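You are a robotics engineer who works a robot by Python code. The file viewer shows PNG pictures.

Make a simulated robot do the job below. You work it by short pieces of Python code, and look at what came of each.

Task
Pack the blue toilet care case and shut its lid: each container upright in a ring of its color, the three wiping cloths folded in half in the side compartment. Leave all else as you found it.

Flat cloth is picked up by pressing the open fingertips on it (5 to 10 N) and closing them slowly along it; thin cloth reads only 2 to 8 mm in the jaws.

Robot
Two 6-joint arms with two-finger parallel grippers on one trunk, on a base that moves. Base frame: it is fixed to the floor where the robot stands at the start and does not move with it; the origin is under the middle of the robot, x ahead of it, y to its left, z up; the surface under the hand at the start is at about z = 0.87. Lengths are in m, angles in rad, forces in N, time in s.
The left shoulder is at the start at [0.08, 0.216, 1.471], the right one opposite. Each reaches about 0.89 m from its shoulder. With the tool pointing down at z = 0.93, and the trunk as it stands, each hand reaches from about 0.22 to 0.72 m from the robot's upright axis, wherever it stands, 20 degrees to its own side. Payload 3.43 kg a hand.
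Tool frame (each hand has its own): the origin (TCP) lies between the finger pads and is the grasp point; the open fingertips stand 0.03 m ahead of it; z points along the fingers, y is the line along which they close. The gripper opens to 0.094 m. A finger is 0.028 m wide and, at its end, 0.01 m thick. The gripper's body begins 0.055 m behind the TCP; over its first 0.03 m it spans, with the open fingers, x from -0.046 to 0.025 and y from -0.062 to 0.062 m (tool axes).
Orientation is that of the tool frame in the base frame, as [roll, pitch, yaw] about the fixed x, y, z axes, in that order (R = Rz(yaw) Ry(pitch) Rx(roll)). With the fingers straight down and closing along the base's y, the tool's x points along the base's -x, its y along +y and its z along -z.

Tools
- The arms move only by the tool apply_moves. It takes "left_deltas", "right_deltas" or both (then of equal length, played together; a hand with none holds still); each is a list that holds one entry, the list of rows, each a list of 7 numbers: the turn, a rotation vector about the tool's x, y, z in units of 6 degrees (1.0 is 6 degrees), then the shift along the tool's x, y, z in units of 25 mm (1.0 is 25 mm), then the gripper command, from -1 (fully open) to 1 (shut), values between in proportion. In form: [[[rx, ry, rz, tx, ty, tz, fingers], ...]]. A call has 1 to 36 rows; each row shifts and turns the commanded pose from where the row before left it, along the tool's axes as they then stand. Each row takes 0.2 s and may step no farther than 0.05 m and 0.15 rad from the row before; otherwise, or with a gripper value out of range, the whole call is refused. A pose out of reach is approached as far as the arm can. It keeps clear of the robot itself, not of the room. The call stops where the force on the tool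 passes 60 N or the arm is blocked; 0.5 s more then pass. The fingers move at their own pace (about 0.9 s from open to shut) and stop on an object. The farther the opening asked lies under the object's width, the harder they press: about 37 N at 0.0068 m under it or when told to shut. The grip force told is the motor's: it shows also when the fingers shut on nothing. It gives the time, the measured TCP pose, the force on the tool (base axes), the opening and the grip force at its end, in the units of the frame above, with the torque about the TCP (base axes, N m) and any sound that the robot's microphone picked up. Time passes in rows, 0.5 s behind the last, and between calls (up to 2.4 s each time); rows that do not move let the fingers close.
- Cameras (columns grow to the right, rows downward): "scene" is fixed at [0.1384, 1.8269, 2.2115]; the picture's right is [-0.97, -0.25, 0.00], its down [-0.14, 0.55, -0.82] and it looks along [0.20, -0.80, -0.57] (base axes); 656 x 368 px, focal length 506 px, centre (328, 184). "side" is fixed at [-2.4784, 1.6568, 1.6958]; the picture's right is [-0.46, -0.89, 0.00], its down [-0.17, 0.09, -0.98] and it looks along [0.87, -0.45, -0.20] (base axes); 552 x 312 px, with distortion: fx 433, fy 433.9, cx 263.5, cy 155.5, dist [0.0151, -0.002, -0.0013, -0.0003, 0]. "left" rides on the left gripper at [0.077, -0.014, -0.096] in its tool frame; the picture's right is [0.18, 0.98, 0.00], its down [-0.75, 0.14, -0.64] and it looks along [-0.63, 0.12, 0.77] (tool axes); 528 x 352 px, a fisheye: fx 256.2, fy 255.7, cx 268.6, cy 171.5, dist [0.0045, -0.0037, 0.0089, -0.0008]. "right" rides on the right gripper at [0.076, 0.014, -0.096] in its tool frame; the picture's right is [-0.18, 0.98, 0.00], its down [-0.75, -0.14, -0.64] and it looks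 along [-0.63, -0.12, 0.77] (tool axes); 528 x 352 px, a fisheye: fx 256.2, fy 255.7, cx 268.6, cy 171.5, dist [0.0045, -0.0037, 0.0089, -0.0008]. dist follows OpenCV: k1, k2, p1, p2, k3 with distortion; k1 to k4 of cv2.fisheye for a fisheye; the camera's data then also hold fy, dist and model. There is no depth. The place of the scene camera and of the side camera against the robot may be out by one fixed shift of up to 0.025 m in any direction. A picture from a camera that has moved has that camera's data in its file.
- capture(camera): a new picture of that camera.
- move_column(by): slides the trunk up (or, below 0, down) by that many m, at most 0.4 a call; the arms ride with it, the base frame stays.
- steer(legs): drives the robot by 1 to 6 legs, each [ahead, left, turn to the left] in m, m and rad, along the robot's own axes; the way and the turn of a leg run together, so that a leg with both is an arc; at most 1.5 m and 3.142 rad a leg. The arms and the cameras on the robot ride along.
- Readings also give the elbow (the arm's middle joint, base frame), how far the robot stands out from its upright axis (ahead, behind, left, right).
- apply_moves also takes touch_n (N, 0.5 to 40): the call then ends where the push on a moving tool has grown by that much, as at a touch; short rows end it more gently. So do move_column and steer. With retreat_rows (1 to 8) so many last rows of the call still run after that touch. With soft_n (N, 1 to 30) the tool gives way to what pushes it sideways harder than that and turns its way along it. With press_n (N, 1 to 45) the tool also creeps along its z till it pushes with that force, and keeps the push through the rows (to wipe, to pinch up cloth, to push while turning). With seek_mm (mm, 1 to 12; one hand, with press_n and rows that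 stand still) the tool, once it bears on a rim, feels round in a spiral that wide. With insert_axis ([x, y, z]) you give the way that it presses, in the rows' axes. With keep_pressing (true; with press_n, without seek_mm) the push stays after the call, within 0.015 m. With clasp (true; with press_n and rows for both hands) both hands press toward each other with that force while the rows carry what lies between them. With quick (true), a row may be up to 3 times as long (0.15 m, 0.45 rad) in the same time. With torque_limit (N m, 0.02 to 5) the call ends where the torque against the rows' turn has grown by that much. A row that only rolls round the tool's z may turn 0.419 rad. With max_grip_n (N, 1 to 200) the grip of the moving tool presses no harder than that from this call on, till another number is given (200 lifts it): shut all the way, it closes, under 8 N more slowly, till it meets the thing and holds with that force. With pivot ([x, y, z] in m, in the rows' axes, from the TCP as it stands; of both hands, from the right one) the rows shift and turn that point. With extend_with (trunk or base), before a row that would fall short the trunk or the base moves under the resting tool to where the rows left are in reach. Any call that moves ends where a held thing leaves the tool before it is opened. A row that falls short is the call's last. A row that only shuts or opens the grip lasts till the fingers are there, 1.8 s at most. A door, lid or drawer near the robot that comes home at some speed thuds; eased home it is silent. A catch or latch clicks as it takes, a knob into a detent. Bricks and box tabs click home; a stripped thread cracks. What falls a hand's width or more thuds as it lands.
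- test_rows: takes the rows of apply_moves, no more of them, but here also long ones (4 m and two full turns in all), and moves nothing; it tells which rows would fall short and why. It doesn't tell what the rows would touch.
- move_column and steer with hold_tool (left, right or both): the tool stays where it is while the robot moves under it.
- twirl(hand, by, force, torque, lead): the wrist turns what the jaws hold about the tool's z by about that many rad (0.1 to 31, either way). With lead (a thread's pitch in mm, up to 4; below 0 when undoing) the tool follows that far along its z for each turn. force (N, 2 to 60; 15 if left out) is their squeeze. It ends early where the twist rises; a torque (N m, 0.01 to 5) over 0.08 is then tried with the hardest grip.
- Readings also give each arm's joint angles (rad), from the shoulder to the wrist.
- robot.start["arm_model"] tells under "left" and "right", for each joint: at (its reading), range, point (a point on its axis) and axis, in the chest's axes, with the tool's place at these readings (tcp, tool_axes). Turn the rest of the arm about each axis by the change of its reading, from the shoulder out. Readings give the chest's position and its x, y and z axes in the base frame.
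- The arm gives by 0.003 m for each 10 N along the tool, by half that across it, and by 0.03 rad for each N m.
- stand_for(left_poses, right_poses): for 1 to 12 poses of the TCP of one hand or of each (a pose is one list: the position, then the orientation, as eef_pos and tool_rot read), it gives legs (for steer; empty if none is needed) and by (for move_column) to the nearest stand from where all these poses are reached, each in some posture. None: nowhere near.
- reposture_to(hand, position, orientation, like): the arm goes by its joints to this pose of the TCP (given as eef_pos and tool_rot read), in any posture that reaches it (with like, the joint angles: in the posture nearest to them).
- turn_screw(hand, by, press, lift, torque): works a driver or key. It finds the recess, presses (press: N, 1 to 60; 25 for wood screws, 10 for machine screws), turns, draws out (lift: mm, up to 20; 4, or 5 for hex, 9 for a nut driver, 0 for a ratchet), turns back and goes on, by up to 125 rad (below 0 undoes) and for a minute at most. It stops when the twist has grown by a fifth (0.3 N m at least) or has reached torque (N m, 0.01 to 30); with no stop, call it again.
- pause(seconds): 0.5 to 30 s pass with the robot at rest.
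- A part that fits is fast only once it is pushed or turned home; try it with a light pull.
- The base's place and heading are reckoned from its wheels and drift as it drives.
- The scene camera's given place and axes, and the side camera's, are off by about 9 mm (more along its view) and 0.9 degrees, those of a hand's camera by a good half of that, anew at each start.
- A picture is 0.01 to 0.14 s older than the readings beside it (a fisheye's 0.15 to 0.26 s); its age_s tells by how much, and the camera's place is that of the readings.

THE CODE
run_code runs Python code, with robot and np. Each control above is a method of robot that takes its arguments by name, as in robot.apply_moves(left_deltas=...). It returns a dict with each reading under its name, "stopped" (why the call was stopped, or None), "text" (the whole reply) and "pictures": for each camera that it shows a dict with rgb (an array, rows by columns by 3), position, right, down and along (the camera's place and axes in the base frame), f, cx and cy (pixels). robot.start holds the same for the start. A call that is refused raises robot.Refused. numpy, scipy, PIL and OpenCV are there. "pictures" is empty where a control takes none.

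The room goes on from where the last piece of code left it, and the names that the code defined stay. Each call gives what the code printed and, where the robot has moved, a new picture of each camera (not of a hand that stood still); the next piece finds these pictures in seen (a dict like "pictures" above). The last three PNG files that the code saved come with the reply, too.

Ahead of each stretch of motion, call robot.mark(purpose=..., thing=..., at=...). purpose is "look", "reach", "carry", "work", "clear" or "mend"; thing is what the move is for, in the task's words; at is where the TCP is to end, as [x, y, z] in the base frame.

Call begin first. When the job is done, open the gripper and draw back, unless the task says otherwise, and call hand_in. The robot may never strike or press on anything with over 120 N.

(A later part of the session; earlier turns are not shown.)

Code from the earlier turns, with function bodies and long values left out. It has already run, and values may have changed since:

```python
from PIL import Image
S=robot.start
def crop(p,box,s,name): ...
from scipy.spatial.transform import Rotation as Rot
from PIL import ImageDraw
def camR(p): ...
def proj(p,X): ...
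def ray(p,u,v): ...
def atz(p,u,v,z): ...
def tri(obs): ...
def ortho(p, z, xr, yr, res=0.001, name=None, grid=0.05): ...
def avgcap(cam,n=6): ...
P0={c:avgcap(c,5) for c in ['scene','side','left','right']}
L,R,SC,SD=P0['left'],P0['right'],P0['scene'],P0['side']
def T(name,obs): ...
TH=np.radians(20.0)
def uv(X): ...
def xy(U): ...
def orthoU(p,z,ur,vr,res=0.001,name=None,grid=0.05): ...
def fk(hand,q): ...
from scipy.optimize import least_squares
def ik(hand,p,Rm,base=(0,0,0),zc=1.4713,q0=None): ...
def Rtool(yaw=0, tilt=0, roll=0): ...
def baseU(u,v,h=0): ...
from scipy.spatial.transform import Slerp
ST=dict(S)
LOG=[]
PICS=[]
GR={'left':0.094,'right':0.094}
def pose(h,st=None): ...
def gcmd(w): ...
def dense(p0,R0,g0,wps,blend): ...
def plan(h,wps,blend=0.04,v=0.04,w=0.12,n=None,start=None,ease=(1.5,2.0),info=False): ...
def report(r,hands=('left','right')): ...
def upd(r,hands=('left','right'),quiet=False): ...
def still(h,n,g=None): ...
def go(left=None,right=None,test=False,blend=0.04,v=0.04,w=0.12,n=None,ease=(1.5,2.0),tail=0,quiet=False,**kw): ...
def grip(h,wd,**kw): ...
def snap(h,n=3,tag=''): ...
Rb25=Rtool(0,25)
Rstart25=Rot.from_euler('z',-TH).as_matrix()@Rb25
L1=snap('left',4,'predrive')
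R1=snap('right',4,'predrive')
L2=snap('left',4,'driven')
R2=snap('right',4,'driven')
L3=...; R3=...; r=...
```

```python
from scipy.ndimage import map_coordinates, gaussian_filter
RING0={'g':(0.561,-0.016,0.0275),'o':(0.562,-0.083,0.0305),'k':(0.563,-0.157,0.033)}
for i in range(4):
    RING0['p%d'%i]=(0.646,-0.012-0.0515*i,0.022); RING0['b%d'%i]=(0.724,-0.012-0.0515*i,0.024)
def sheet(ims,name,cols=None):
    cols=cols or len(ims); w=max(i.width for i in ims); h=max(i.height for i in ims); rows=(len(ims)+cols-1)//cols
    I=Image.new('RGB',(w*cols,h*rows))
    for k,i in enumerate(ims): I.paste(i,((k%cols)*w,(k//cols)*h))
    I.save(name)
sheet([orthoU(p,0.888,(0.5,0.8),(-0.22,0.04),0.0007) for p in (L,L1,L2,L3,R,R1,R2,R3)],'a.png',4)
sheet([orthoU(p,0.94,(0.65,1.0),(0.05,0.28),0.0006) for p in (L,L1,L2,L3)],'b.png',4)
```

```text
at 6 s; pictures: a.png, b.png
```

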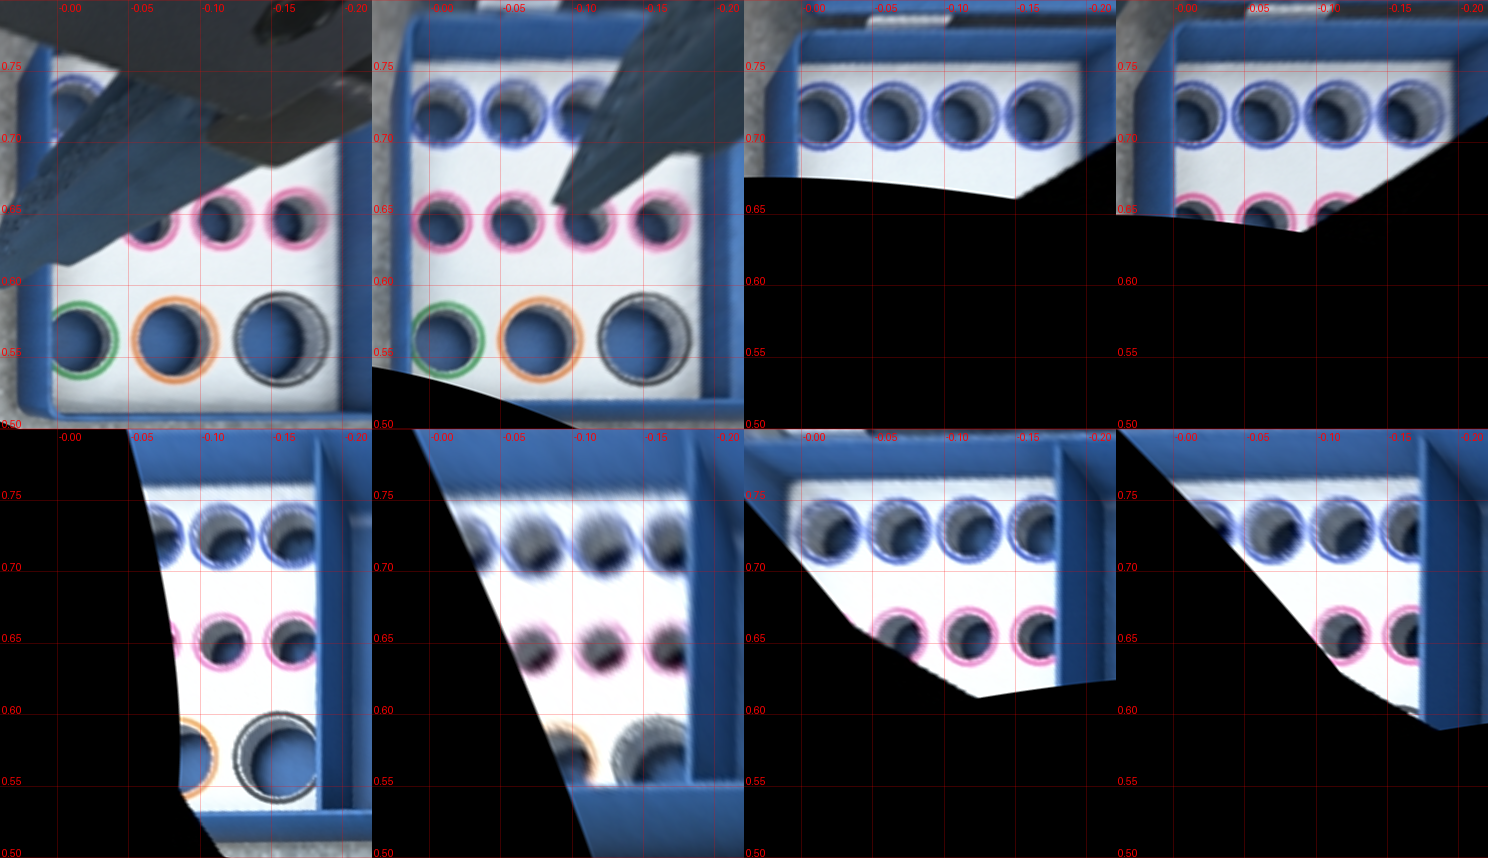

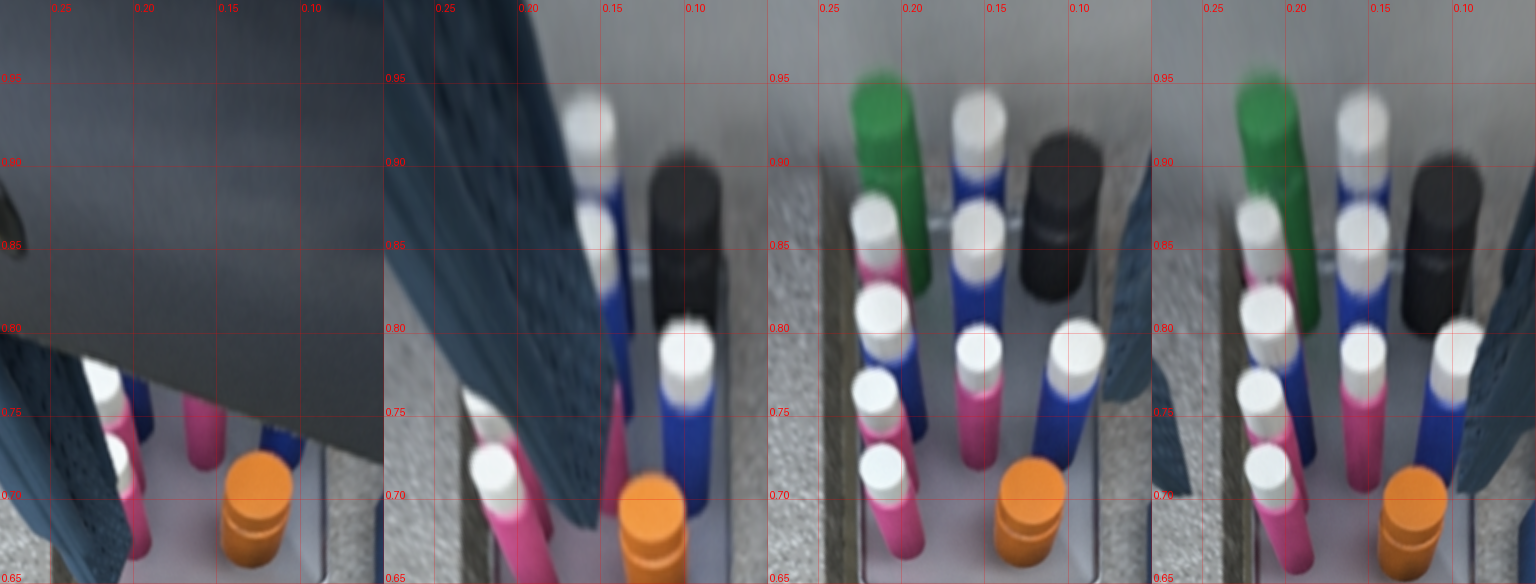

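```python
def rays(p,q):
    q=np.asarray(q,float); x=(q[:,0]-p['cx'])/p['f']; y=(q[:,1]-p['cy'])/p['fy']; td=np.hypot(x,y)+1e-12; th=td.copy(); k=p['dist']
    for _ in range(8): th=td/(1+k[0]*th**2+k[1]*th**4+k[2]*th**6+k[3]*th**8)
    return np.stack([np.sin(th)*x/td,np.sin(th)*y/td,np.cos(th)],-1)
CAL={'left':np.zeros(6),'right':np.zeros(6)}; DRIFT={0:np.zeros(3),1:np.zeros(3)}
for p in PICS: p['stand']=0 if p['tag'] in('start','predrive') else 1
STAND=1
def snap(h,n=3,tag=''):
    p=avgcap(h,n); p['tool']=pose(h); p['hand']=h; p['tag']=tag; p['w']=ST[h+'_grip_width']; p['base']=ST['robot x, y, heading']; p['stand']=STAND; PICS.append(p); return p
def cal(p,c=None,dr=None,pp=None):
    c=CAL[p['hand']] if c is None else c; dr=DRIFT.get(p['stand'],np.zeros(3)) if dr is None else dr
    Rt=p['tool'][1]; Rc=camR(p).T; U_,_,V_=np.linalg.svd(Rc); Rc=U_@V_
    pos=p['position']+Rt@c[:3]; Rc=Rot.from_rotvec(Rt@c[3:]).as_matrix()@Rc
    if pp is not None: pos=pos+pp[:3]; Rc=Rot.from_rotvec(pp[3:]).as_matrix()@Rc
    Rz=Rot.from_euler('z',dr[2]).as_matrix(); c0=np.array([0.2,0,0]); pos=c0+Rz@(pos-c0)+[dr[0],dr[1],0]; Rc=Rz@Rc
    q=dict(p); q['position']=pos; q['right'],q['down'],q['along']=Rc.T; return q
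def samp(img,q): return map_coordinates(img,[q[...,1]-0.5,q[...,0]-0.5],order=3,mode='constant',cval=0)
def circ_edges(p,c,z,r,kind,span=0.004,na=48):
    rgb=p['rgb'].astype(float); ang=np.arange(na)*2*np.pi/na; rr=np.arange(-span,span+0.0021,0.0002)+r
    U=np.stack([c[0]+np.outer(np.cos(ang),rr),c[1]+np.outer(np.sin(ang),rr),np.full((na,len(rr)),z)],-1); q=proj(p,xy(U))
    img=rgb.min(2) if kind in('ring','cap') else rgb.max(2)
    I=samp(img,q); out=[]
    ok=(q[...,0].min(1)>2)&(q[...,0].max(1)<526)&(q[...,1].min(1)>2)&(q[...,1].max(1)<350)
    for a in range(na):
        if not ok[a]: continue
        g=np.gradient(I[a]); n=len(g)-10
        if kind!='ring': g=-g
        pk=[k for k in range(2,n) if g[k]>=g[k-1] and g[k]>g[k+1] and g[k]>0.5*g[2:n].max() and g[k]>1.0]
        if not pk: continue
        k=pk[-1] if kind=='ring' else pk[0]
        if kind=='ring' and (I[a,k+8]<165 or I[a,:k].min()>I[a,k+8]-25): continue
        if kind=='cap' and I[a,:k].max()<150: continue
        d=0.5*(g[k-1]-g[k+1])/(g[k-1]-2*g[k]+g[k+1]-1e-9)
        out.append(q[a,k]+d*(q[a,k+1]-q[a,k-1])/2)
    return np.array(out).reshape(-1,2)
def backU(p,q,z):
    d=rays(p,q)@camR(p); X=p['position']+d*((z-p['position'][2])/d[:,2])[:,None]
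    c,s=np.cos(TH),np.sin(TH); return np.stack([X[:,0]*c+X[:,1]*s,-X[:,0]*s+X[:,1]*c],-1)
def fitc(p,c,z,r,kind,it=3,span=0.005):
    c=np.array(c[:2],float); q=np.zeros((0,2))
    for i in range(it):
        q=circ_edges(p,c,z,r,kind,span if i==0 else 0.0025)
        if len(q)<14: return None
        B=backU(p,q,z); s=least_squares(lambda x:np.r_[np.linalg.norm(B-x[:2],axis=1)-x[2],(x[2]-r)*1.0]*1000,np.r_[c,r],loss='cauchy',f_scale=0.4); c=s.x[:2]; rf=s.x[2]
    e=np.abs(np.linalg.norm(B-c,axis=1)-rf); m=e<0.0009
    return dict(c=c,r=rf,q=q[m],n=int(m.sum()),rms=float(np.sqrt(np.mean(e[m]**2))) if m.any() else 1)
OBS=[]
offs={0:(0,0),1:(0.006,0.001),2:(-0.002,0.004),3:(-0.002,-0.005),4:(-0.005,-0.001),5:(0.008,-0.005),6:(-0.005,-0.001),7:(0.007,-0.005)}
for i,p in enumerate(PICS):
    s=''
    if i==3: continue
    for k,(a,b,r) in RING0.items():
        f=fitc(p,(a+offs[i][0],b+offs[i][1]),0.888,r,'ring')
        if f and f['n']>=20: OBS.append((i,k,f['q'])); s+=' %s(%.4f,%.4f r%.4f n%d)'%(k,*f['c'],f['r'],f['n'])
    print(i,p['hand'],p['tag'],s)
CAP0={'P1':(0.719,0.211,0.0135),'P2':(0.765,0.216,0.0135),'P3':(0.789,0.153,0.0135),'P4':(0.868,0.216,0.0135),'B1':(0.791,0.096,0.0155),'B2':(0.814,0.211,0.0155),'B3':(0.862,0.154,0.0155),'B4':(0.927,0.153,0.0155),'O':(0.702,0.122,0.0195),'G':(0.935,0.212,0.018),'K':(0.895,0.101,0.021)}
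for i in (0,2,4,6):
    p=PICS[i]; s=''
    for k,(a,b,r) in CAP0.items():
        if i==0 and k!='O': continue
        if i==2 and k not in('O','P1','B1','B4'): continue
        if k in 'GK': continue
        a+={0:0.005,2:-0.007}.get(i,0) if k=='O' else 0
        f=fitc(p,(a,b+(0.003 if i==2 and k!='O' else 0)),0.94,r,'cap' if len(k)==2 else 'jar')
        if f and f['n']>=20: OBS.append((i,k,f['q'])); s+=' %s(%.4f,%.4f r%.4f n%d)'%(k,*f['c'],f['r'],f['n'])
    print(i,s)
```

```text
0 left start  g(0.5619,-0.0152 r0.0277 n35) o(0.5622,-0.0823 r0.0308 n48) k(0.5625,-0.1567 r0.0337 n43) p1(0.6466,-0.0637 r0.0220 n22) p2(0.6468,-0.1152 r0.0221 n39) p3(0.6470,-0.1667 r0.0221 n48)
1 right start  o(0.5697,-0.0835 r0.0294 n20) k(0.5702,-0.1550 r0.0325 n37) p2(0.6510,-0.1151 r0.0209 n48) b2(0.7248,-0.1150 r0.0234 n48) p3(0.6516,-0.1647 r0.0210 n37) b3(0.7256,-0.1645 r0.0234 n34)
2 left predrive  g(0.5621,-0.0118 r0.0271 n28) o(0.5624,-0.0776 r0.0302 n48) k(0.5628,-0.1505 r0.0330 n47) p0(0.6446,-0.0085 r0.0216 n40) b0(0.7203,-0.0081 r0.0243 n30) p1(0.6450,-0.0592 r0.0216 n48) b1(0.7206,-0.0590 r0.0239 n44) p2(0.6454,-0.1097 r0.0217 n33) b2(0.7211,-0.1099 r0.0240 n21) p3(0.6456,-0.1605 r0.0217 n48)
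4 left driven  b0(0.7188,-0.0133 r0.0242 n28) b1(0.7190,-0.0642 r0.0240 n46) b2(0.7192,-0.1151 r0.0241 n45) b3(0.7194,-0.1658 r0.0241 n32)
5 right driven  b0(0.7281,-0.0189 r0.0235 n28) p1(0.6545,-0.0679 r0.0210 n29) b1(0.7288,-0.0680 r0.0235 n45) p2(0.6549,-0.1171 r0.0211 n48) b2(0.7295,-0.1173 r0.0235 n48) p3(0.6554,-0.1669 r0.0212 n31) b3(0.7301,-0.1669 r0.0237 n31)
6 left lowered  b0(0.7196,-0.0135 r0.0240 n23) p1(0.6438,-0.0644 r0.0217 n25) b1(0.7198,-0.0644 r0.0240 n43) b2(0.7201,-0.1151 r0.0241 n40) b3(0.7203,-0.1660 r0.0241 n31)
7 right lowered  b1(0.7287,-0.0691 r0.0234 n31) p2(0.6557,-0.1176 r0.0209 n32) b2(0.7296,-0.1177 r0.0235 n46) p3(0.6559,-0.1671 r0.0214 n27) b3(0.7303,-0.1675 r0.0239 n26)
0  O(0.7091,0.1248 r0.0203 n48)
2  P1(0.7199,0.2150 r0.0140 n43) B1(0.7913,0.0986 r0.0168 n39) B4(0.9256,0.1579 r0.0162 n28) O(0.6955,0.1197 r0.0202 n48)
4  P1(0.7204,0.2118 r0.0137 n46) P2(0.7662,0.2162 r0.0137 n45) P3(0.7912,0.1535 r0.0139 n48) P4(0.8698,0.2168 r0.0141 n41) B1(0.7920,0.0945 r0.0164 n46) B2(0.8143,0.2120 r0.0165 n44) B3(0.8639,0.1537 r0.0166 n36) B4(0.9278,0.1536 r0.0165 n35) O(0.7058,0.1213 r0.0199 n48)
6  P1(0.7204,0.2113 r0.0136 n46) P2(0.7658,0.2158 r0.0138 n43) P3(0.7911,0.1533 r0.0140 n45) P4(0.8678,0.2161 r0.0140 n34) B1(0.7916,0.0946 r0.0165 n32) B2(0.8135,0.2115 r0.0163 n41) B3(0.8621,0.1538 r0.0165 n38) B4(0.9266,0.1538 r0.0161 n26) O(0.7010,0.1221 r0.0193 n48)
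at 6 s; pictures: none, as the robot has not moved
```

```python
def cropg(p,box,s,step=10):
    im=Image.fromarray(p['rgb']).crop(box); im=im.resize((int(im.width*s),int(im.height*s)),Image.BICUBIC); d=ImageDraw.Draw(im,'RGBA')
    for x in range(int(np.ceil(box[0]/step))*step,box[2],step):
        d.line([((x-box[0])*s,0),((x-box[0])*s,im.height)],fill=(255,0,0,50)); d.text(((x-box[0])*s+2,2),str(x),fill=(255,0,0,255))
    for y in range(int(np.ceil(box[1]/step))*step,box[3],step):
        d.line([(0,(y-box[1])*s),(im.width,(y-box[1])*s)],fill=(255,0,0,50)); d.text((2,(y-box[1])*s+2),str(y),fill=(255,0,0,255))
    return im
def gam(p,g=0.6):
    q=dict(p); q['rgb']=(255*(p['rgb']/255.)**g).astype(np.uint8); return q
sheet([cropg(gam(L),(140,75,200,165),10),cropg(gam(L3),(335,105,395,195),10)],'a.png')
sheet([cropg(gam(R),(145,120,205,210),10),cropg(gam(R),(330,90,390,180),10)],'b.png')
def toolcam(p):
    t,Rt=p['tool']; q=dict(p); q['position']=Rt.T@(p['position']-t)
    for k in('right','down','along'): q[k]=Rt.T@p[k]
    return q
for p in PICS: 
    q=toolcam(p); print(p['hand'],np.round(q['position'],4),np.round(q['along'],4),np.round(q['right'],4))
```

```text
left [ 0.0773 -0.0153 -0.0976] [-0.6322  0.1186  0.7657] [ 1.836e-01  9.830e-01 -7.000e-04]
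right [ 0.0759  0.0142 -0.0975] [-0.6311 -0.1179  0.7667] [-0.185   0.9827 -0.001 ]
left [ 0.0765 -0.0151 -0.0978] [-0.6315  0.1165  0.7665] [0.1828 0.9831 0.0012]
right [ 0.0756  0.0141 -0.0972] [-0.6318 -0.1183  0.766 ] [-1.849e-01  9.828e-01 -7.000e-04]
left [ 0.077  -0.015  -0.0978] [-0.6325  0.1181  0.7655] [1.836e-01 9.829e-01 1.000e-04]
right [ 0.0755  0.0137 -0.0972] [-0.6311 -0.1174  0.7667] [-0.1841  0.9829 -0.0011]
left [ 0.0767 -0.0151 -0.0979] [-0.6312  0.1182  0.7665] [ 1.833e-01  9.831e-01 -6.000e-04]
right [ 0.0756  0.014  -0.0971] [-0.6318 -0.1191  0.7659] [-1.845e-01  9.829e-01  6.000e-04]
at 6 s; pictures: a.png, b.png
```

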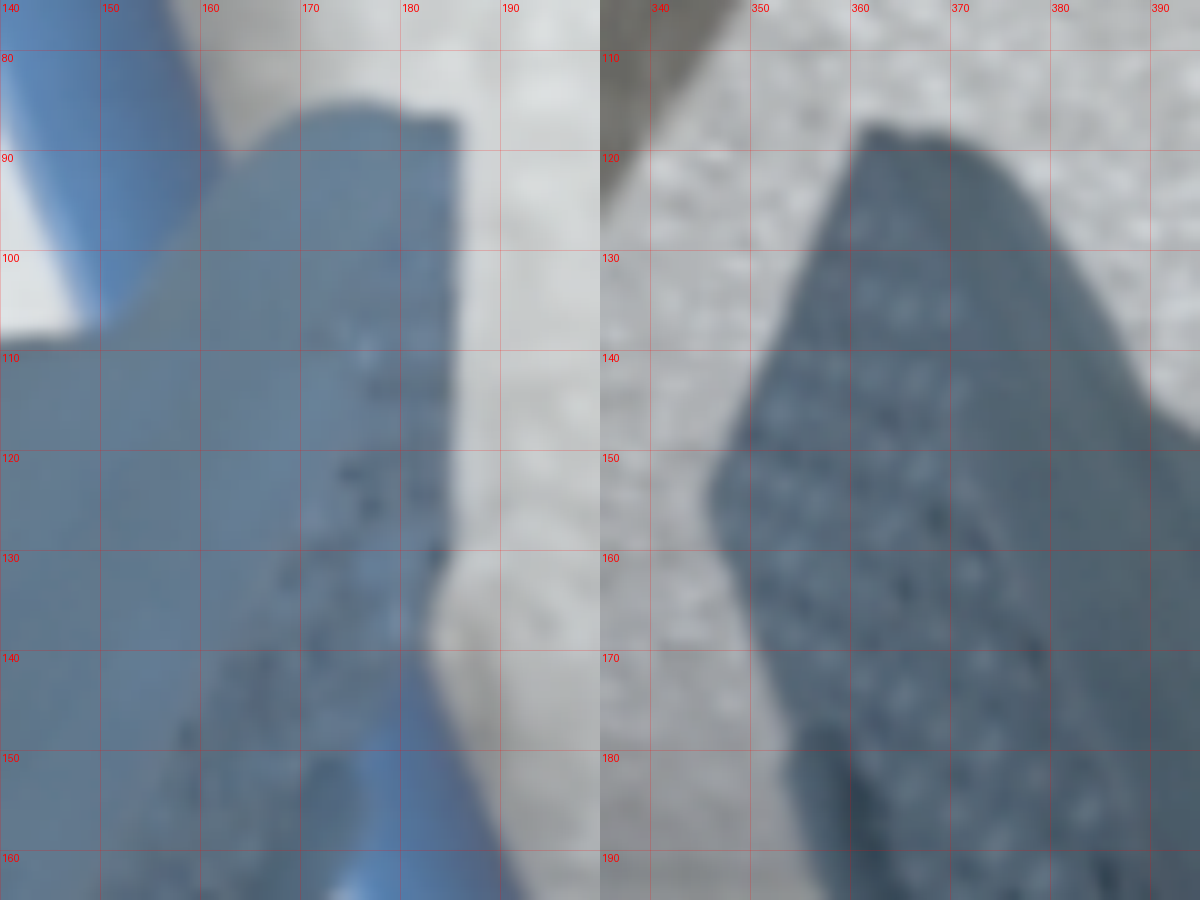

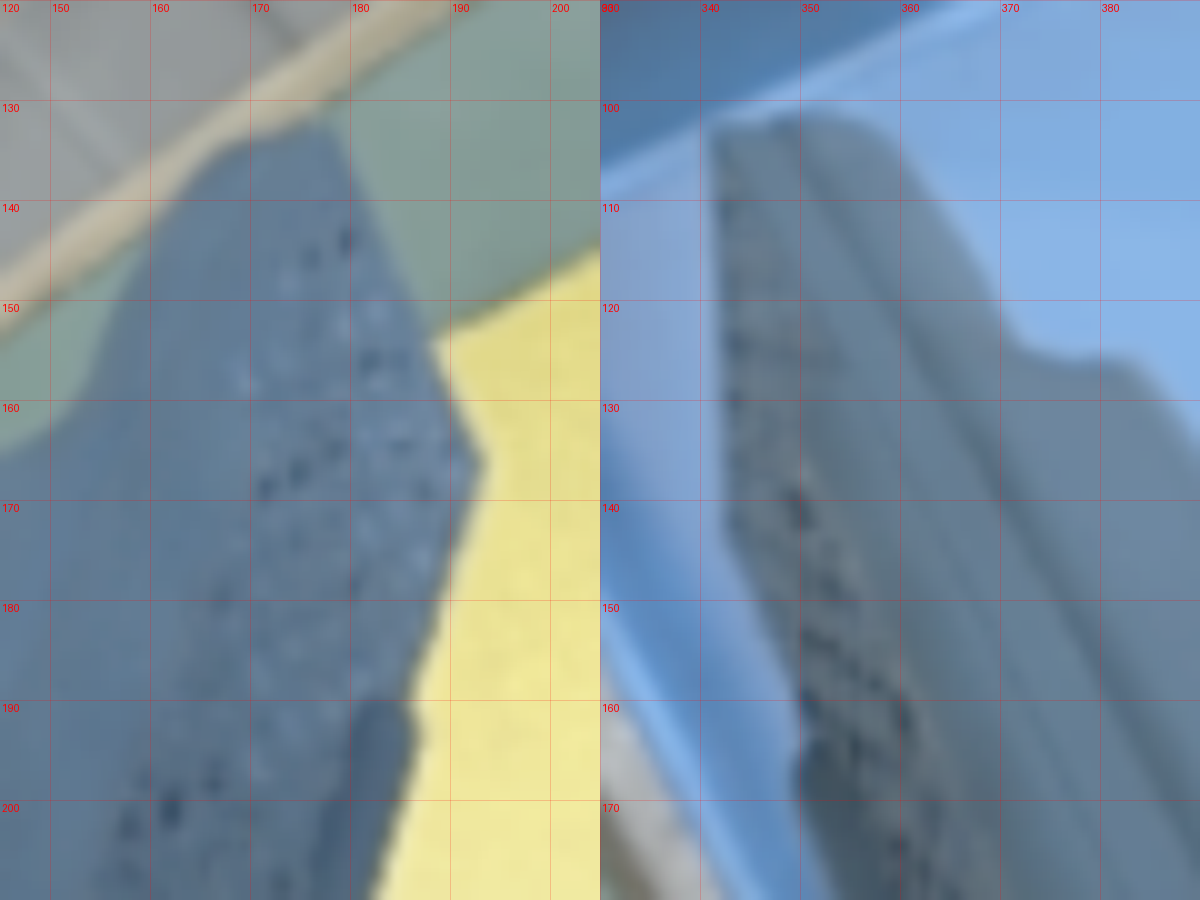

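```python
FING={'left':[((1,-1),(186.1,86.6)),((-1,-1),(185.3,130.5)),((1,1),(361.0,117.0)),((-1,1),(345.3,154.0))],
      'right':[((1,-1),(177.8,131.7)),((-1,-1),(193.8,166.3)),((1,1),(340.9,102.3)),((-1,1),(342.3,143.5))]}
SCR={'left':np.array([(279,548),(482,587),(974,628),(1103,627)])/2.5,'right':np.array([(291,657),(407,657),(809,623),(983,592)])/2.5}
TC={}
for h in('left','right'):
    qs=[toolcam(p) for p in PICS if p['hand']==h]; q=dict(qs[0])
    for k in('position','right','down','along'): q[k]=np.mean([a[k] for a in qs],0)
    q['tool']=(np.zeros(3),np.eye(3)); q['stand']=-1; TC[h]=q
def grp(k): return {'p':'pink','b':'blue','P':'Pcap','B':'Bcap'}.get(k[0],k)
def zgrp(k): return 'foam' if k[0].islower() else grp(k)
GEO={k:dict(c=np.array(v[:2]),r=v[2],z=0.888) for k,v in RING0.items()}; GEO.update({k:dict(c=np.array(v[:2]),r=v[2],z=0.94) for k,v in CAP0.items()})
PP={}
def BA(verbose=True):
    keys=sorted({k for _,k,_ in OBS}); rg=sorted({grp(k) for k in keys}); zg=sorted({zgrp(k) for k in keys}); pics=sorted({i for i,_,_ in OBS})
    x0=np.r_[CAL['left'],CAL['right'],DRIFT[0],[0.014,0.03,0.0],[0.025,-0.062,0.02,0.045],np.concatenate([GEO[k]['c'] for k in keys]),
             [[GEO[k]['r'] for k in keys if grp(k)==g][0] for g in rg],[[GEO[k]['z'] for k in keys if zgrp(k)==g][0] for g in zg],np.concatenate([PP.get(i,np.zeros(6)) for i in pics])]
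    def un(x):
        o=22; C={k:x[o+2*j:o+2*j+2] for j,k in enumerate(keys)}; o+=2*len(keys); Rr=dict(zip(rg,x[o:])); o+=len(rg); Z=dict(zip(zg,x[o:])); o+=len(zg)
        return {'left':x[:6],'right':x[6:12]},x[12:15],x[15:18],x[18:22],C,Rr,Z,{i:x[o+6*j:o+6*j+6] for j,i in enumerate(pics)}
    def f(x,parts=False):
        c,dr,fg,sc,C,Rr,Z,pp=un(x); res=[]; fr=[]
        cams={i:cal(PICS[i],c[PICS[i]['hand']],dr if PICS[i]['stand']==0 else np.zeros(3),pp[i]) for i in pics}
        for i,k,q in OBS:
            B=backU(cams[i],q,Z[zgrp(k)]); dist=np.linalg.norm(xy([*C[k],Z[zgrp(k)]])-cams[i]['position'])
            e=np.linalg.norm(B-C[k],axis=1)-Rr[grp(k)]; m=e.mean()
            res.append(((e-m)+0.4*m)/(dist/256*1.0))
        for h in c:
            t=cal(TC[h],c[h],np.zeros(3))
            for (sx,sy),px in FING[h]: fr.append((proj(t,[sx*fg[0],sy*(0.047+fg[2]),fg[1]])-px)/0.5)
            fr.append(((proj(t,[[sc[0],y,sc[1]] for y in(-sc[3],-sc[2],sc[2],sc[3])])-SCR[h])/0.5).ravel())
            res.append(c[h]/np.array([.003]*3+[.005]*3))
        res+=fr; res.append(dr/np.array([.005,.005,.01])); res.append((fg-[0.014,0.03,0])/np.array([.001,.0007,.0003]))
        for i in pics: res.append(pp[i]/np.array([.0005]*3+[.0015]*3))
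        if parts: return fr
        return np.concatenate(res)
    s=least_squares(f,x0,loss='soft_l1',x_scale=0.001); c,dr,fg,sc,C,Rr,Z,pp=un(s.x)
    CAL.update({h:c[h].copy() for h in c}); DRIFT[0]=dr.copy(); PP.update(pp)
    for k in keys: GEO[k]=dict(c=C[k].copy(),r=Rr[grp(k)],z=Z[zgrp(k)])
    if verbose:
        print('cost',s.cost,len(s.fun)); print({h:np.round(c[h]*1000,1) for h in c},'drift',np.round(dr*1000,1),'fg',np.round(fg,4),'sc',np.round(sc,4))
        print('finger res px',np.round(np.concatenate(f(s.x,True))*0.5,1))
        print({i:np.round(pp[i]*1000,1).tolist() for i in pics})
        for k in keys: print(k,np.round(GEO[k]['c'],4),round(GEO[k]['r'],4),round(GEO[k]['z'],4))
BA()
```

```text
cost 65.20462337516511 2621
{'left': array([-11.6,   0.7,   4.9,  -1.7,   3.5,   0.6]), 'right': array([ 1.6,  4.1,  0.1, -8.6, -2.9,  4. ])} drift [ 0.8 -0.5  0.4] fg [0.0135 0.0293 0.0006] sc [ 0.0235 -0.0644  0.0216  0.0394]
finger res px [ 0.2 -0.   0.2 -0.   0.1 -0.5 -0.3  0.8 -0.   0.2  0.  -0.1 -0.  -0.
 -0.  -0.1  0.2  0.1 -0.1  0.1  0.   0.3  0.1 -1.  -0.1 -0.3  0.   0.
  0.1  0.2 -0.1 -0.1]
{0: [0.2, 0.0, 0.2, -0.9, -0.9, 0.6], 1: [0.2, -0.1, 0.0, -0.5, -0.5, -0.7], 2: [-0.5, 0.1, 0.1, 0.8, 0.2, -0.4], 4: [1.2, 0.0, -0.3, -0.3, 2.1, 0.3], 5: [0.1, 0.1, -0.1, -0.2, -0.0, -0.1], 6: [-0.4, -0.2, -0.0, 0.6, -0.3, -0.2], 7: [-0.2, 0.0, 0.0, 0.4, 0.3, 0.6]}
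B1 [0.8044 0.0955] 0.0164 0.9389
B2 [0.8268 0.2129] 0.0164 0.9389
B3 [0.8754 0.1548] 0.0164 0.9389
B4 [0.9389 0.1548] 0.0164 0.9389
O [0.7356 0.1189] 0.022 0.919
P1 [0.7332 0.2127] 0.0138 0.9391
P2 [0.7788 0.2172] 0.0138 0.9391
P3 [0.8037 0.1545] 0.0138 0.9391
P4 [0.8811 0.2175] 0.0138 0.9391
b0 [ 0.7289 -0.0103] 0.0237 0.89
b1 [ 0.729  -0.0604] 0.0237 0.89
b2 [ 0.7293 -0.1104] 0.0237 0.89
b3 [ 0.7295 -0.1605] 0.0237 0.89
g [ 0.5724 -0.0138] 0.0268 0.89
k [ 0.5729 -0.1509] 0.0326 0.89
o [ 0.5727 -0.0789] 0.0298 0.89
p0 [ 0.6542 -0.0106] 0.0213 0.89
p1 [ 0.6543 -0.0606] 0.0213 0.89
p2 [ 0.6545 -0.1105] 0.0213 0.89
p3 [ 0.6547 -0.1605] 0.0213 0.89
at 6 s; pictures: none, as the robot has not moved
```

```python
def calp(i): return cal(PICS[i],pp=PP.get(i))
def circ3(c,z,r,n=60):
    a=np.linspace(0,2*np.pi,n); return xy(np.stack([c[0]+r*np.cos(a),c[1]+r*np.sin(a),np.full(n,z)],-1))
def over(p,box,s,curves,g=0.8):
    im=Image.fromarray(gam(p,g)['rgb']).crop(box); im=im.resize((int(im.width*s),int(im.height*s)),Image.BICUBIC); d=ImageDraw.Draw(im,'RGBA')
    for cv in curves:
        q=(proj(p,cv)-box[:2])*s
        for a in q: d.ellipse([a[0]-0.8,a[1]-0.8,a[0]+0.8,a[1]+0.8],fill=(255,255,0,255))
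    return im
sheet([orthoU(calp(2),0.890,(0.53,0.76),(-0.19,0.02),0.0003,grid=0.01),orthoU(calp(4),0.868,(0.68,0.96),(0.06,0.26),0.0003,grid=0.01)],'a.png')
sheet([orthoU(gam(calp(i)),z,(0.80,0.99),(0.06,0.25),0.0005,grid=0.01) for z in(0.925,0.938) for i in(2,4,6)],'b.png',3)
```

```text
at 6 s; pictures: a.png, b.png
```

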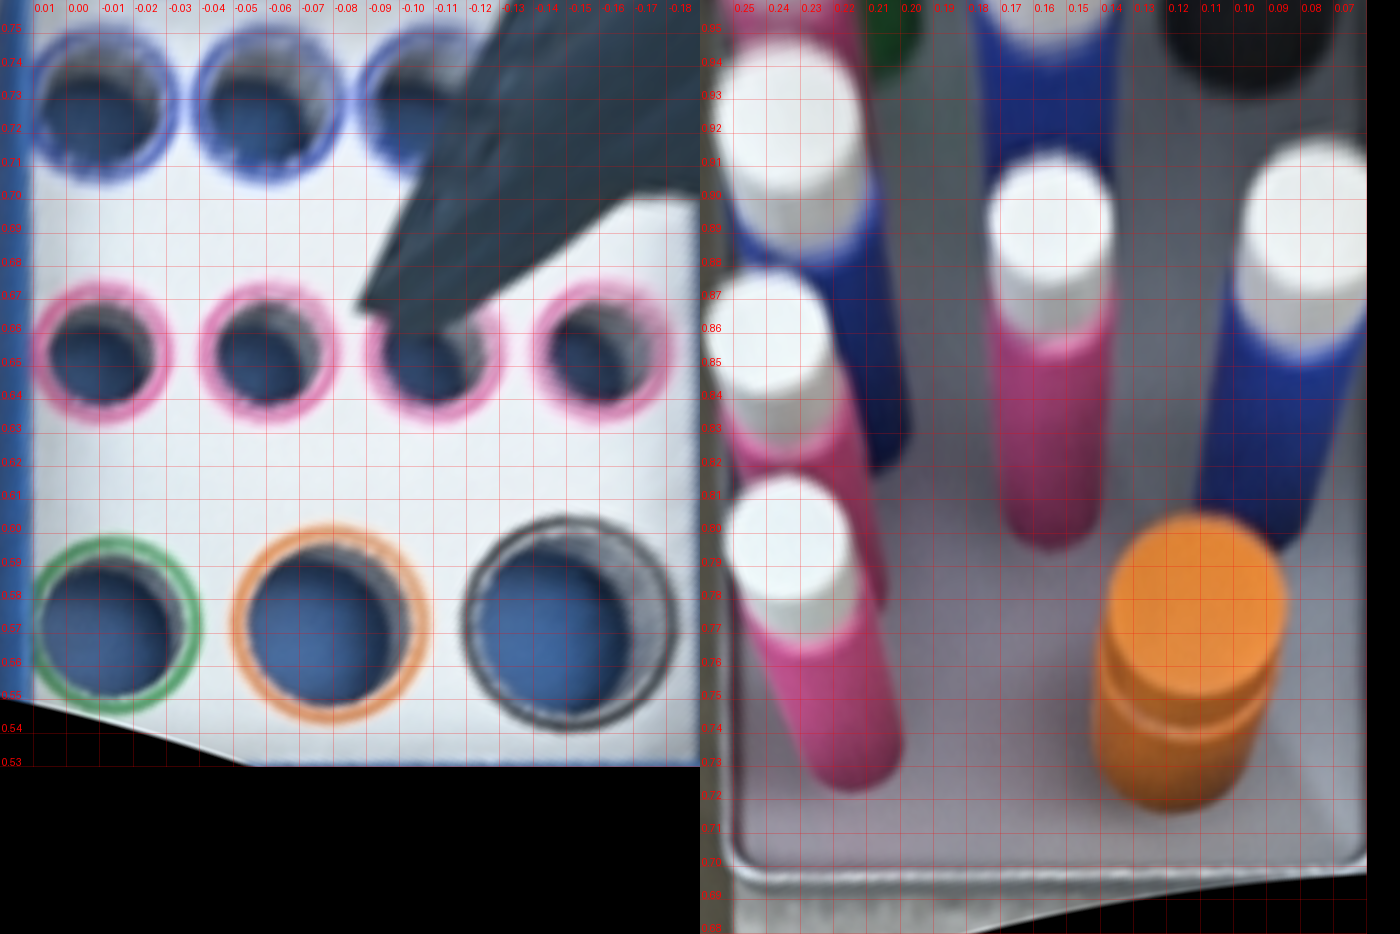

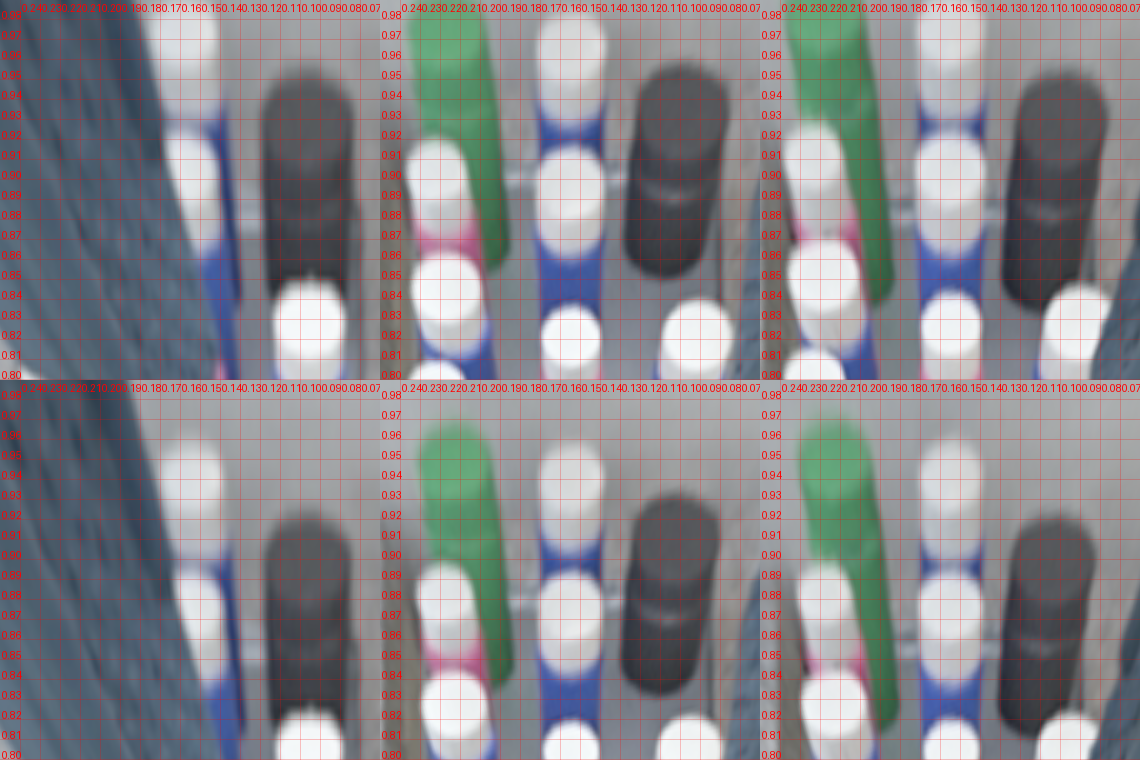

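```python
sheet([orthoU(gam(calp(i),0.8),0.915,(0.50,0.80),(-0.34,0.04),0.0005,grid=0.02) for i in(0,1,2,5)],'a.png',2)
sheet([orthoU(gam(calp(i),0.8),0.915,(0.50,0.80),(-0.34,0.04),0.0005,grid=0.02) for i in(4,6,3,7)],'b.png',2)
```

```text
at 6 s; pictures: a.png, b.png
```

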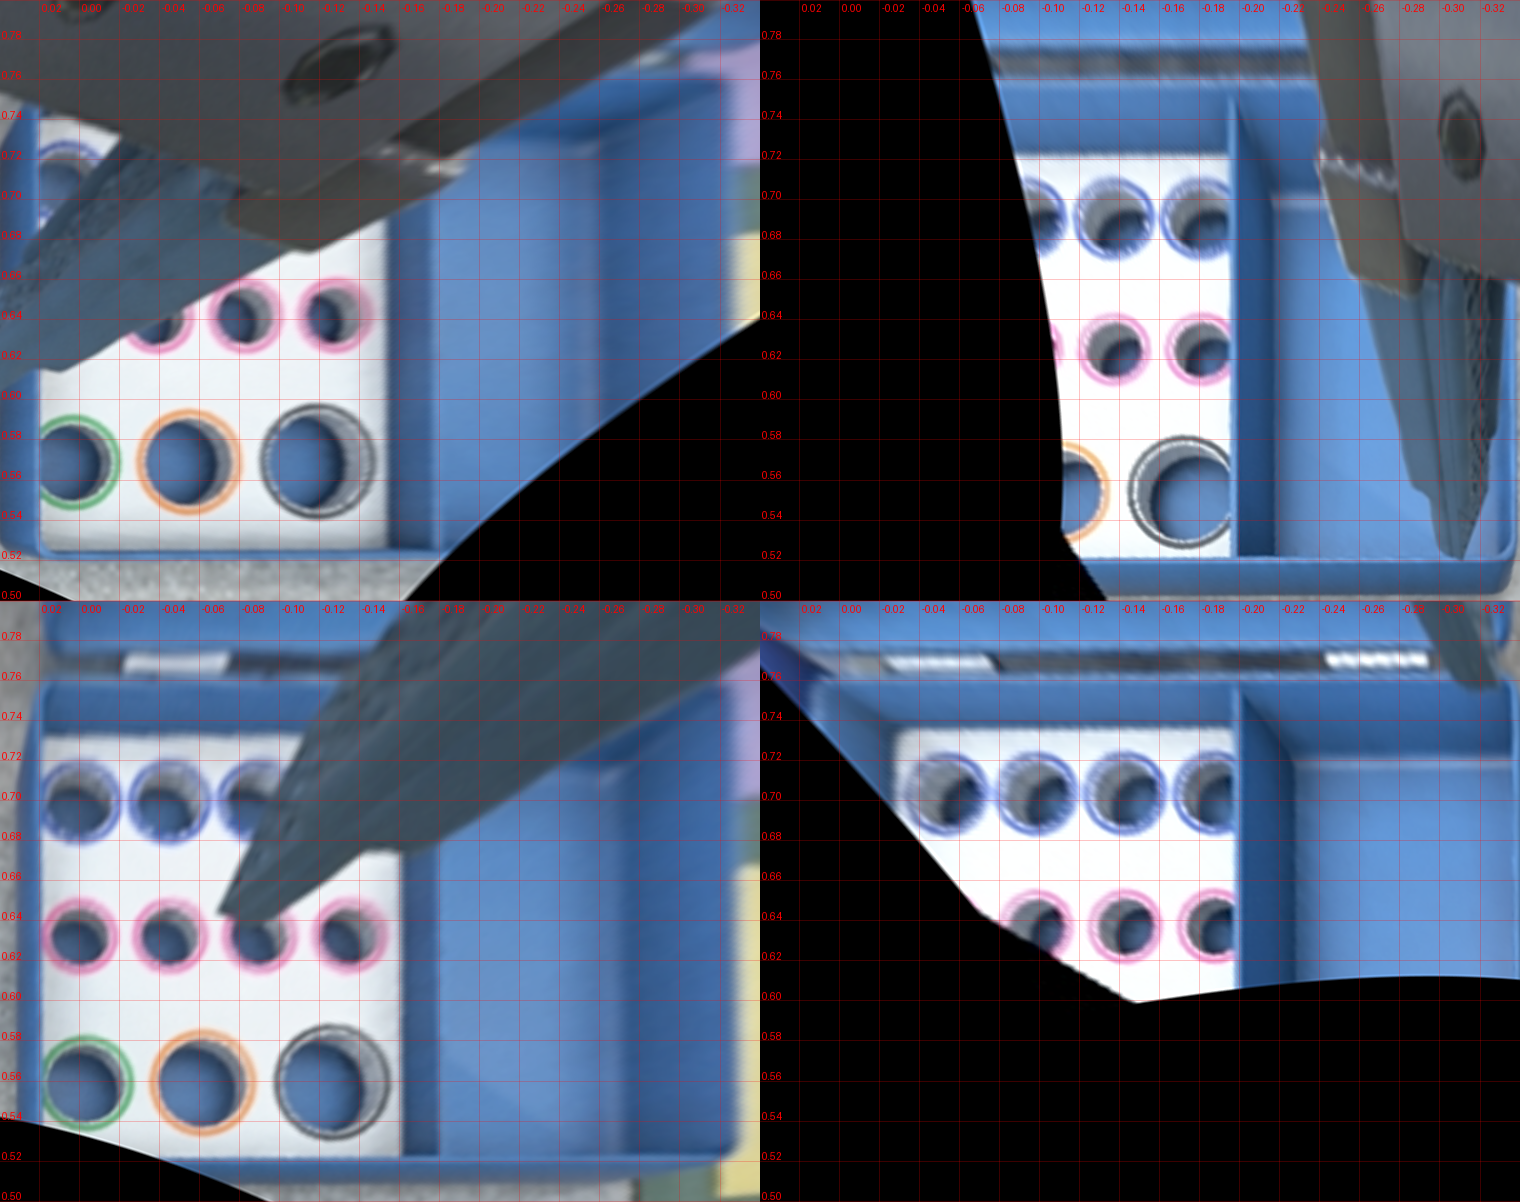

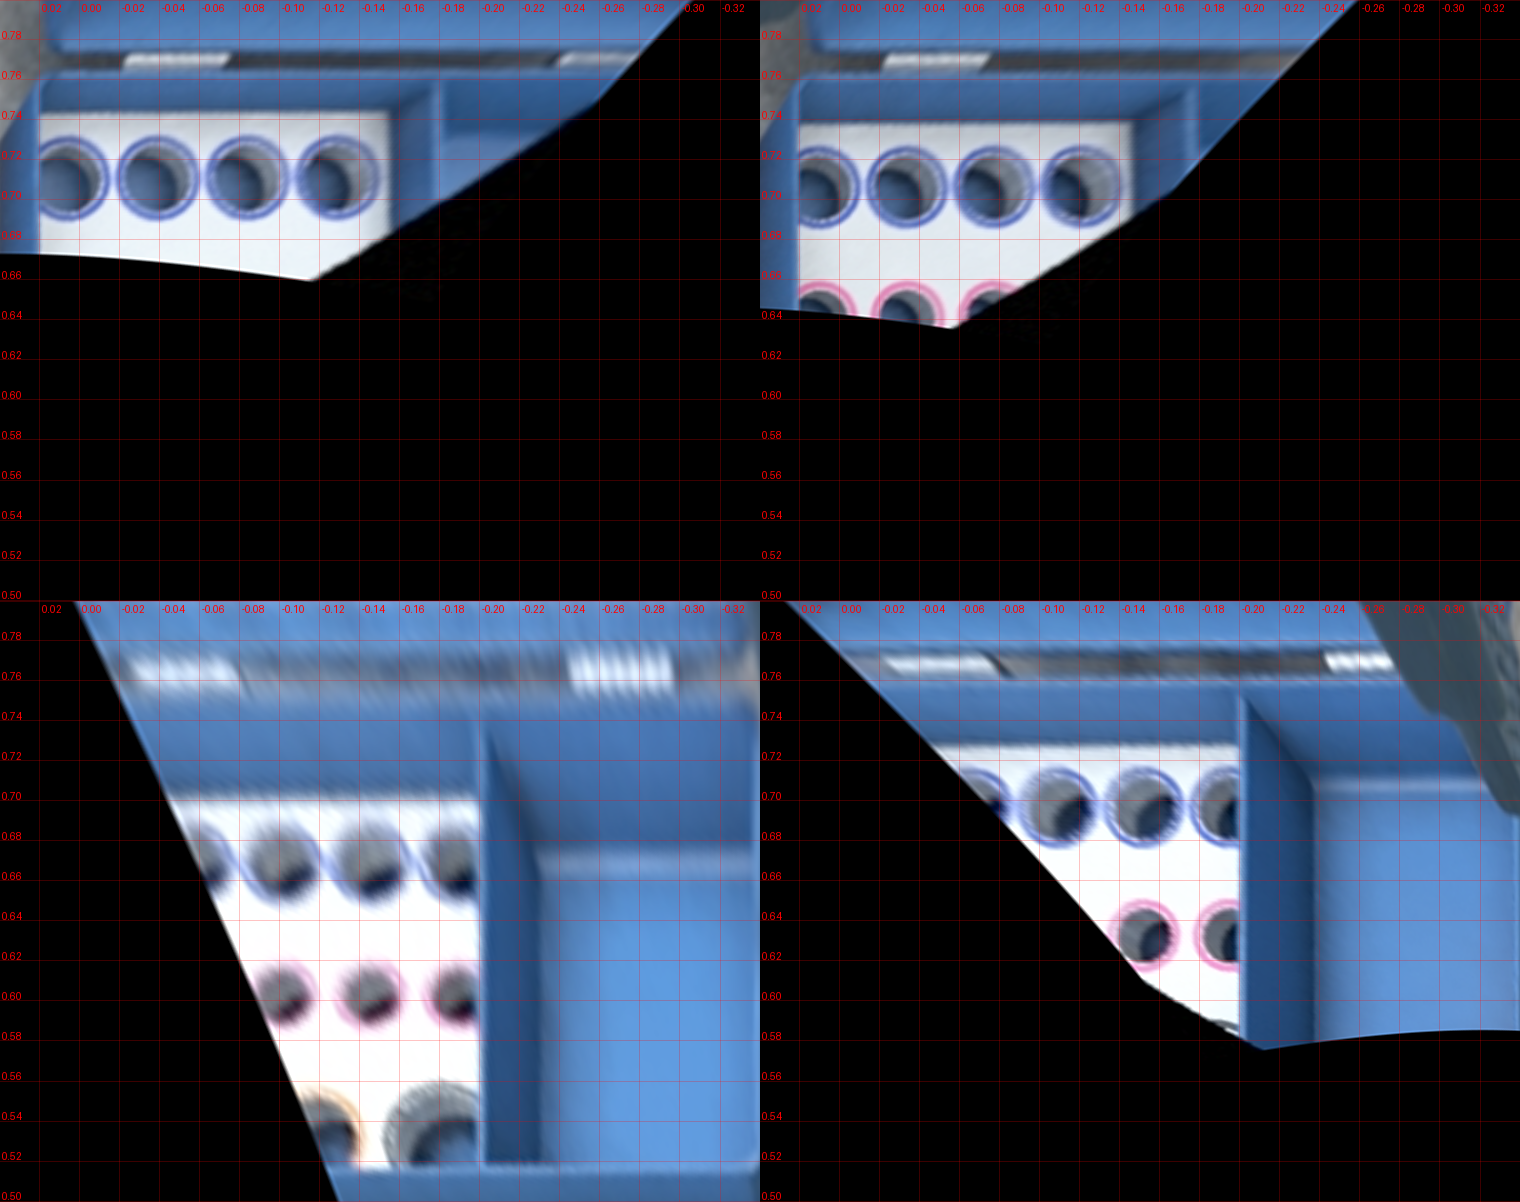

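```python
GEO['K']=dict(c=np.array([0.945,0.099]),r=0.025,z=0.921); GEO['G']=dict(c=np.array([0.949,0.213]),r=0.019,z=0.939)
ZB=0.8725
GP=np.array([0,0,0.025])
def tcp_for(U,Rm,gp=GP): return xy(np.array(U,float))-Rm@gp
def gpos(k,dz=0): g=GEO[k]; return np.array([*g['c'],g['z']-0.011+dz])
def mark(purpose,thing,at): robot.mark(purpose=purpose,thing=thing,at=[float(a) for a in at])
def modelcurves(keys):
    cv=[]
    for k in keys:
        g=GEO[k]; cv.append(circ3(g['c'],g['z'],g['r']))
    return cv
tgt=tcp_for(gpos('P1',0.035),Rb25)
mark('reach','pink container',tcp_for(gpos('P1'),Rb25))
go(left=[(tgt,Rb25,0.050)],tail=1)
p=snap('left',3,'preP1')
over(cal(p),(100,0,428,230),4,modelcurves([k for k in GEO if k[0].isupper()])).save('a.png')
for k in ['P1','P2','P3','B2','B3','P4','B4','B1','O']:
    g=GEO[k]; f=fitc(cal(p),g['c'],g['z'],g['r'],'cap' if len(k)==2 else 'jar',span=0.003)
    if f: print(k,np.round((f['c']-g['c'])*1000,1),round(f['r'],4),f['n'])
```

```text
t=7.2 stopped=None
  left uvz [0.7231 0.2131 0.9845] F [ 0.6 -2.7 -1. ] w 0.0497 gf 0.0 q [ 0.21  0.15  0.    1.86  0.09 -1.58 -0.19]
  | left joints allow a turn about the tool's z of: [2.793, -3.142]
  err mm left [ 0.4  0.4 -1.2]
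P2 [1.9 0.2] 0.0136 43
B2 [2.3 0.3] 0.0163 45
P4 [2.3 0.4] 0.0141 37
B1 [ 2.1 -0.4] 0.0164 46
O [ 1.6 -0.3] 0.022 48
at 7 s; pictures: scene, left, side, a.png
```

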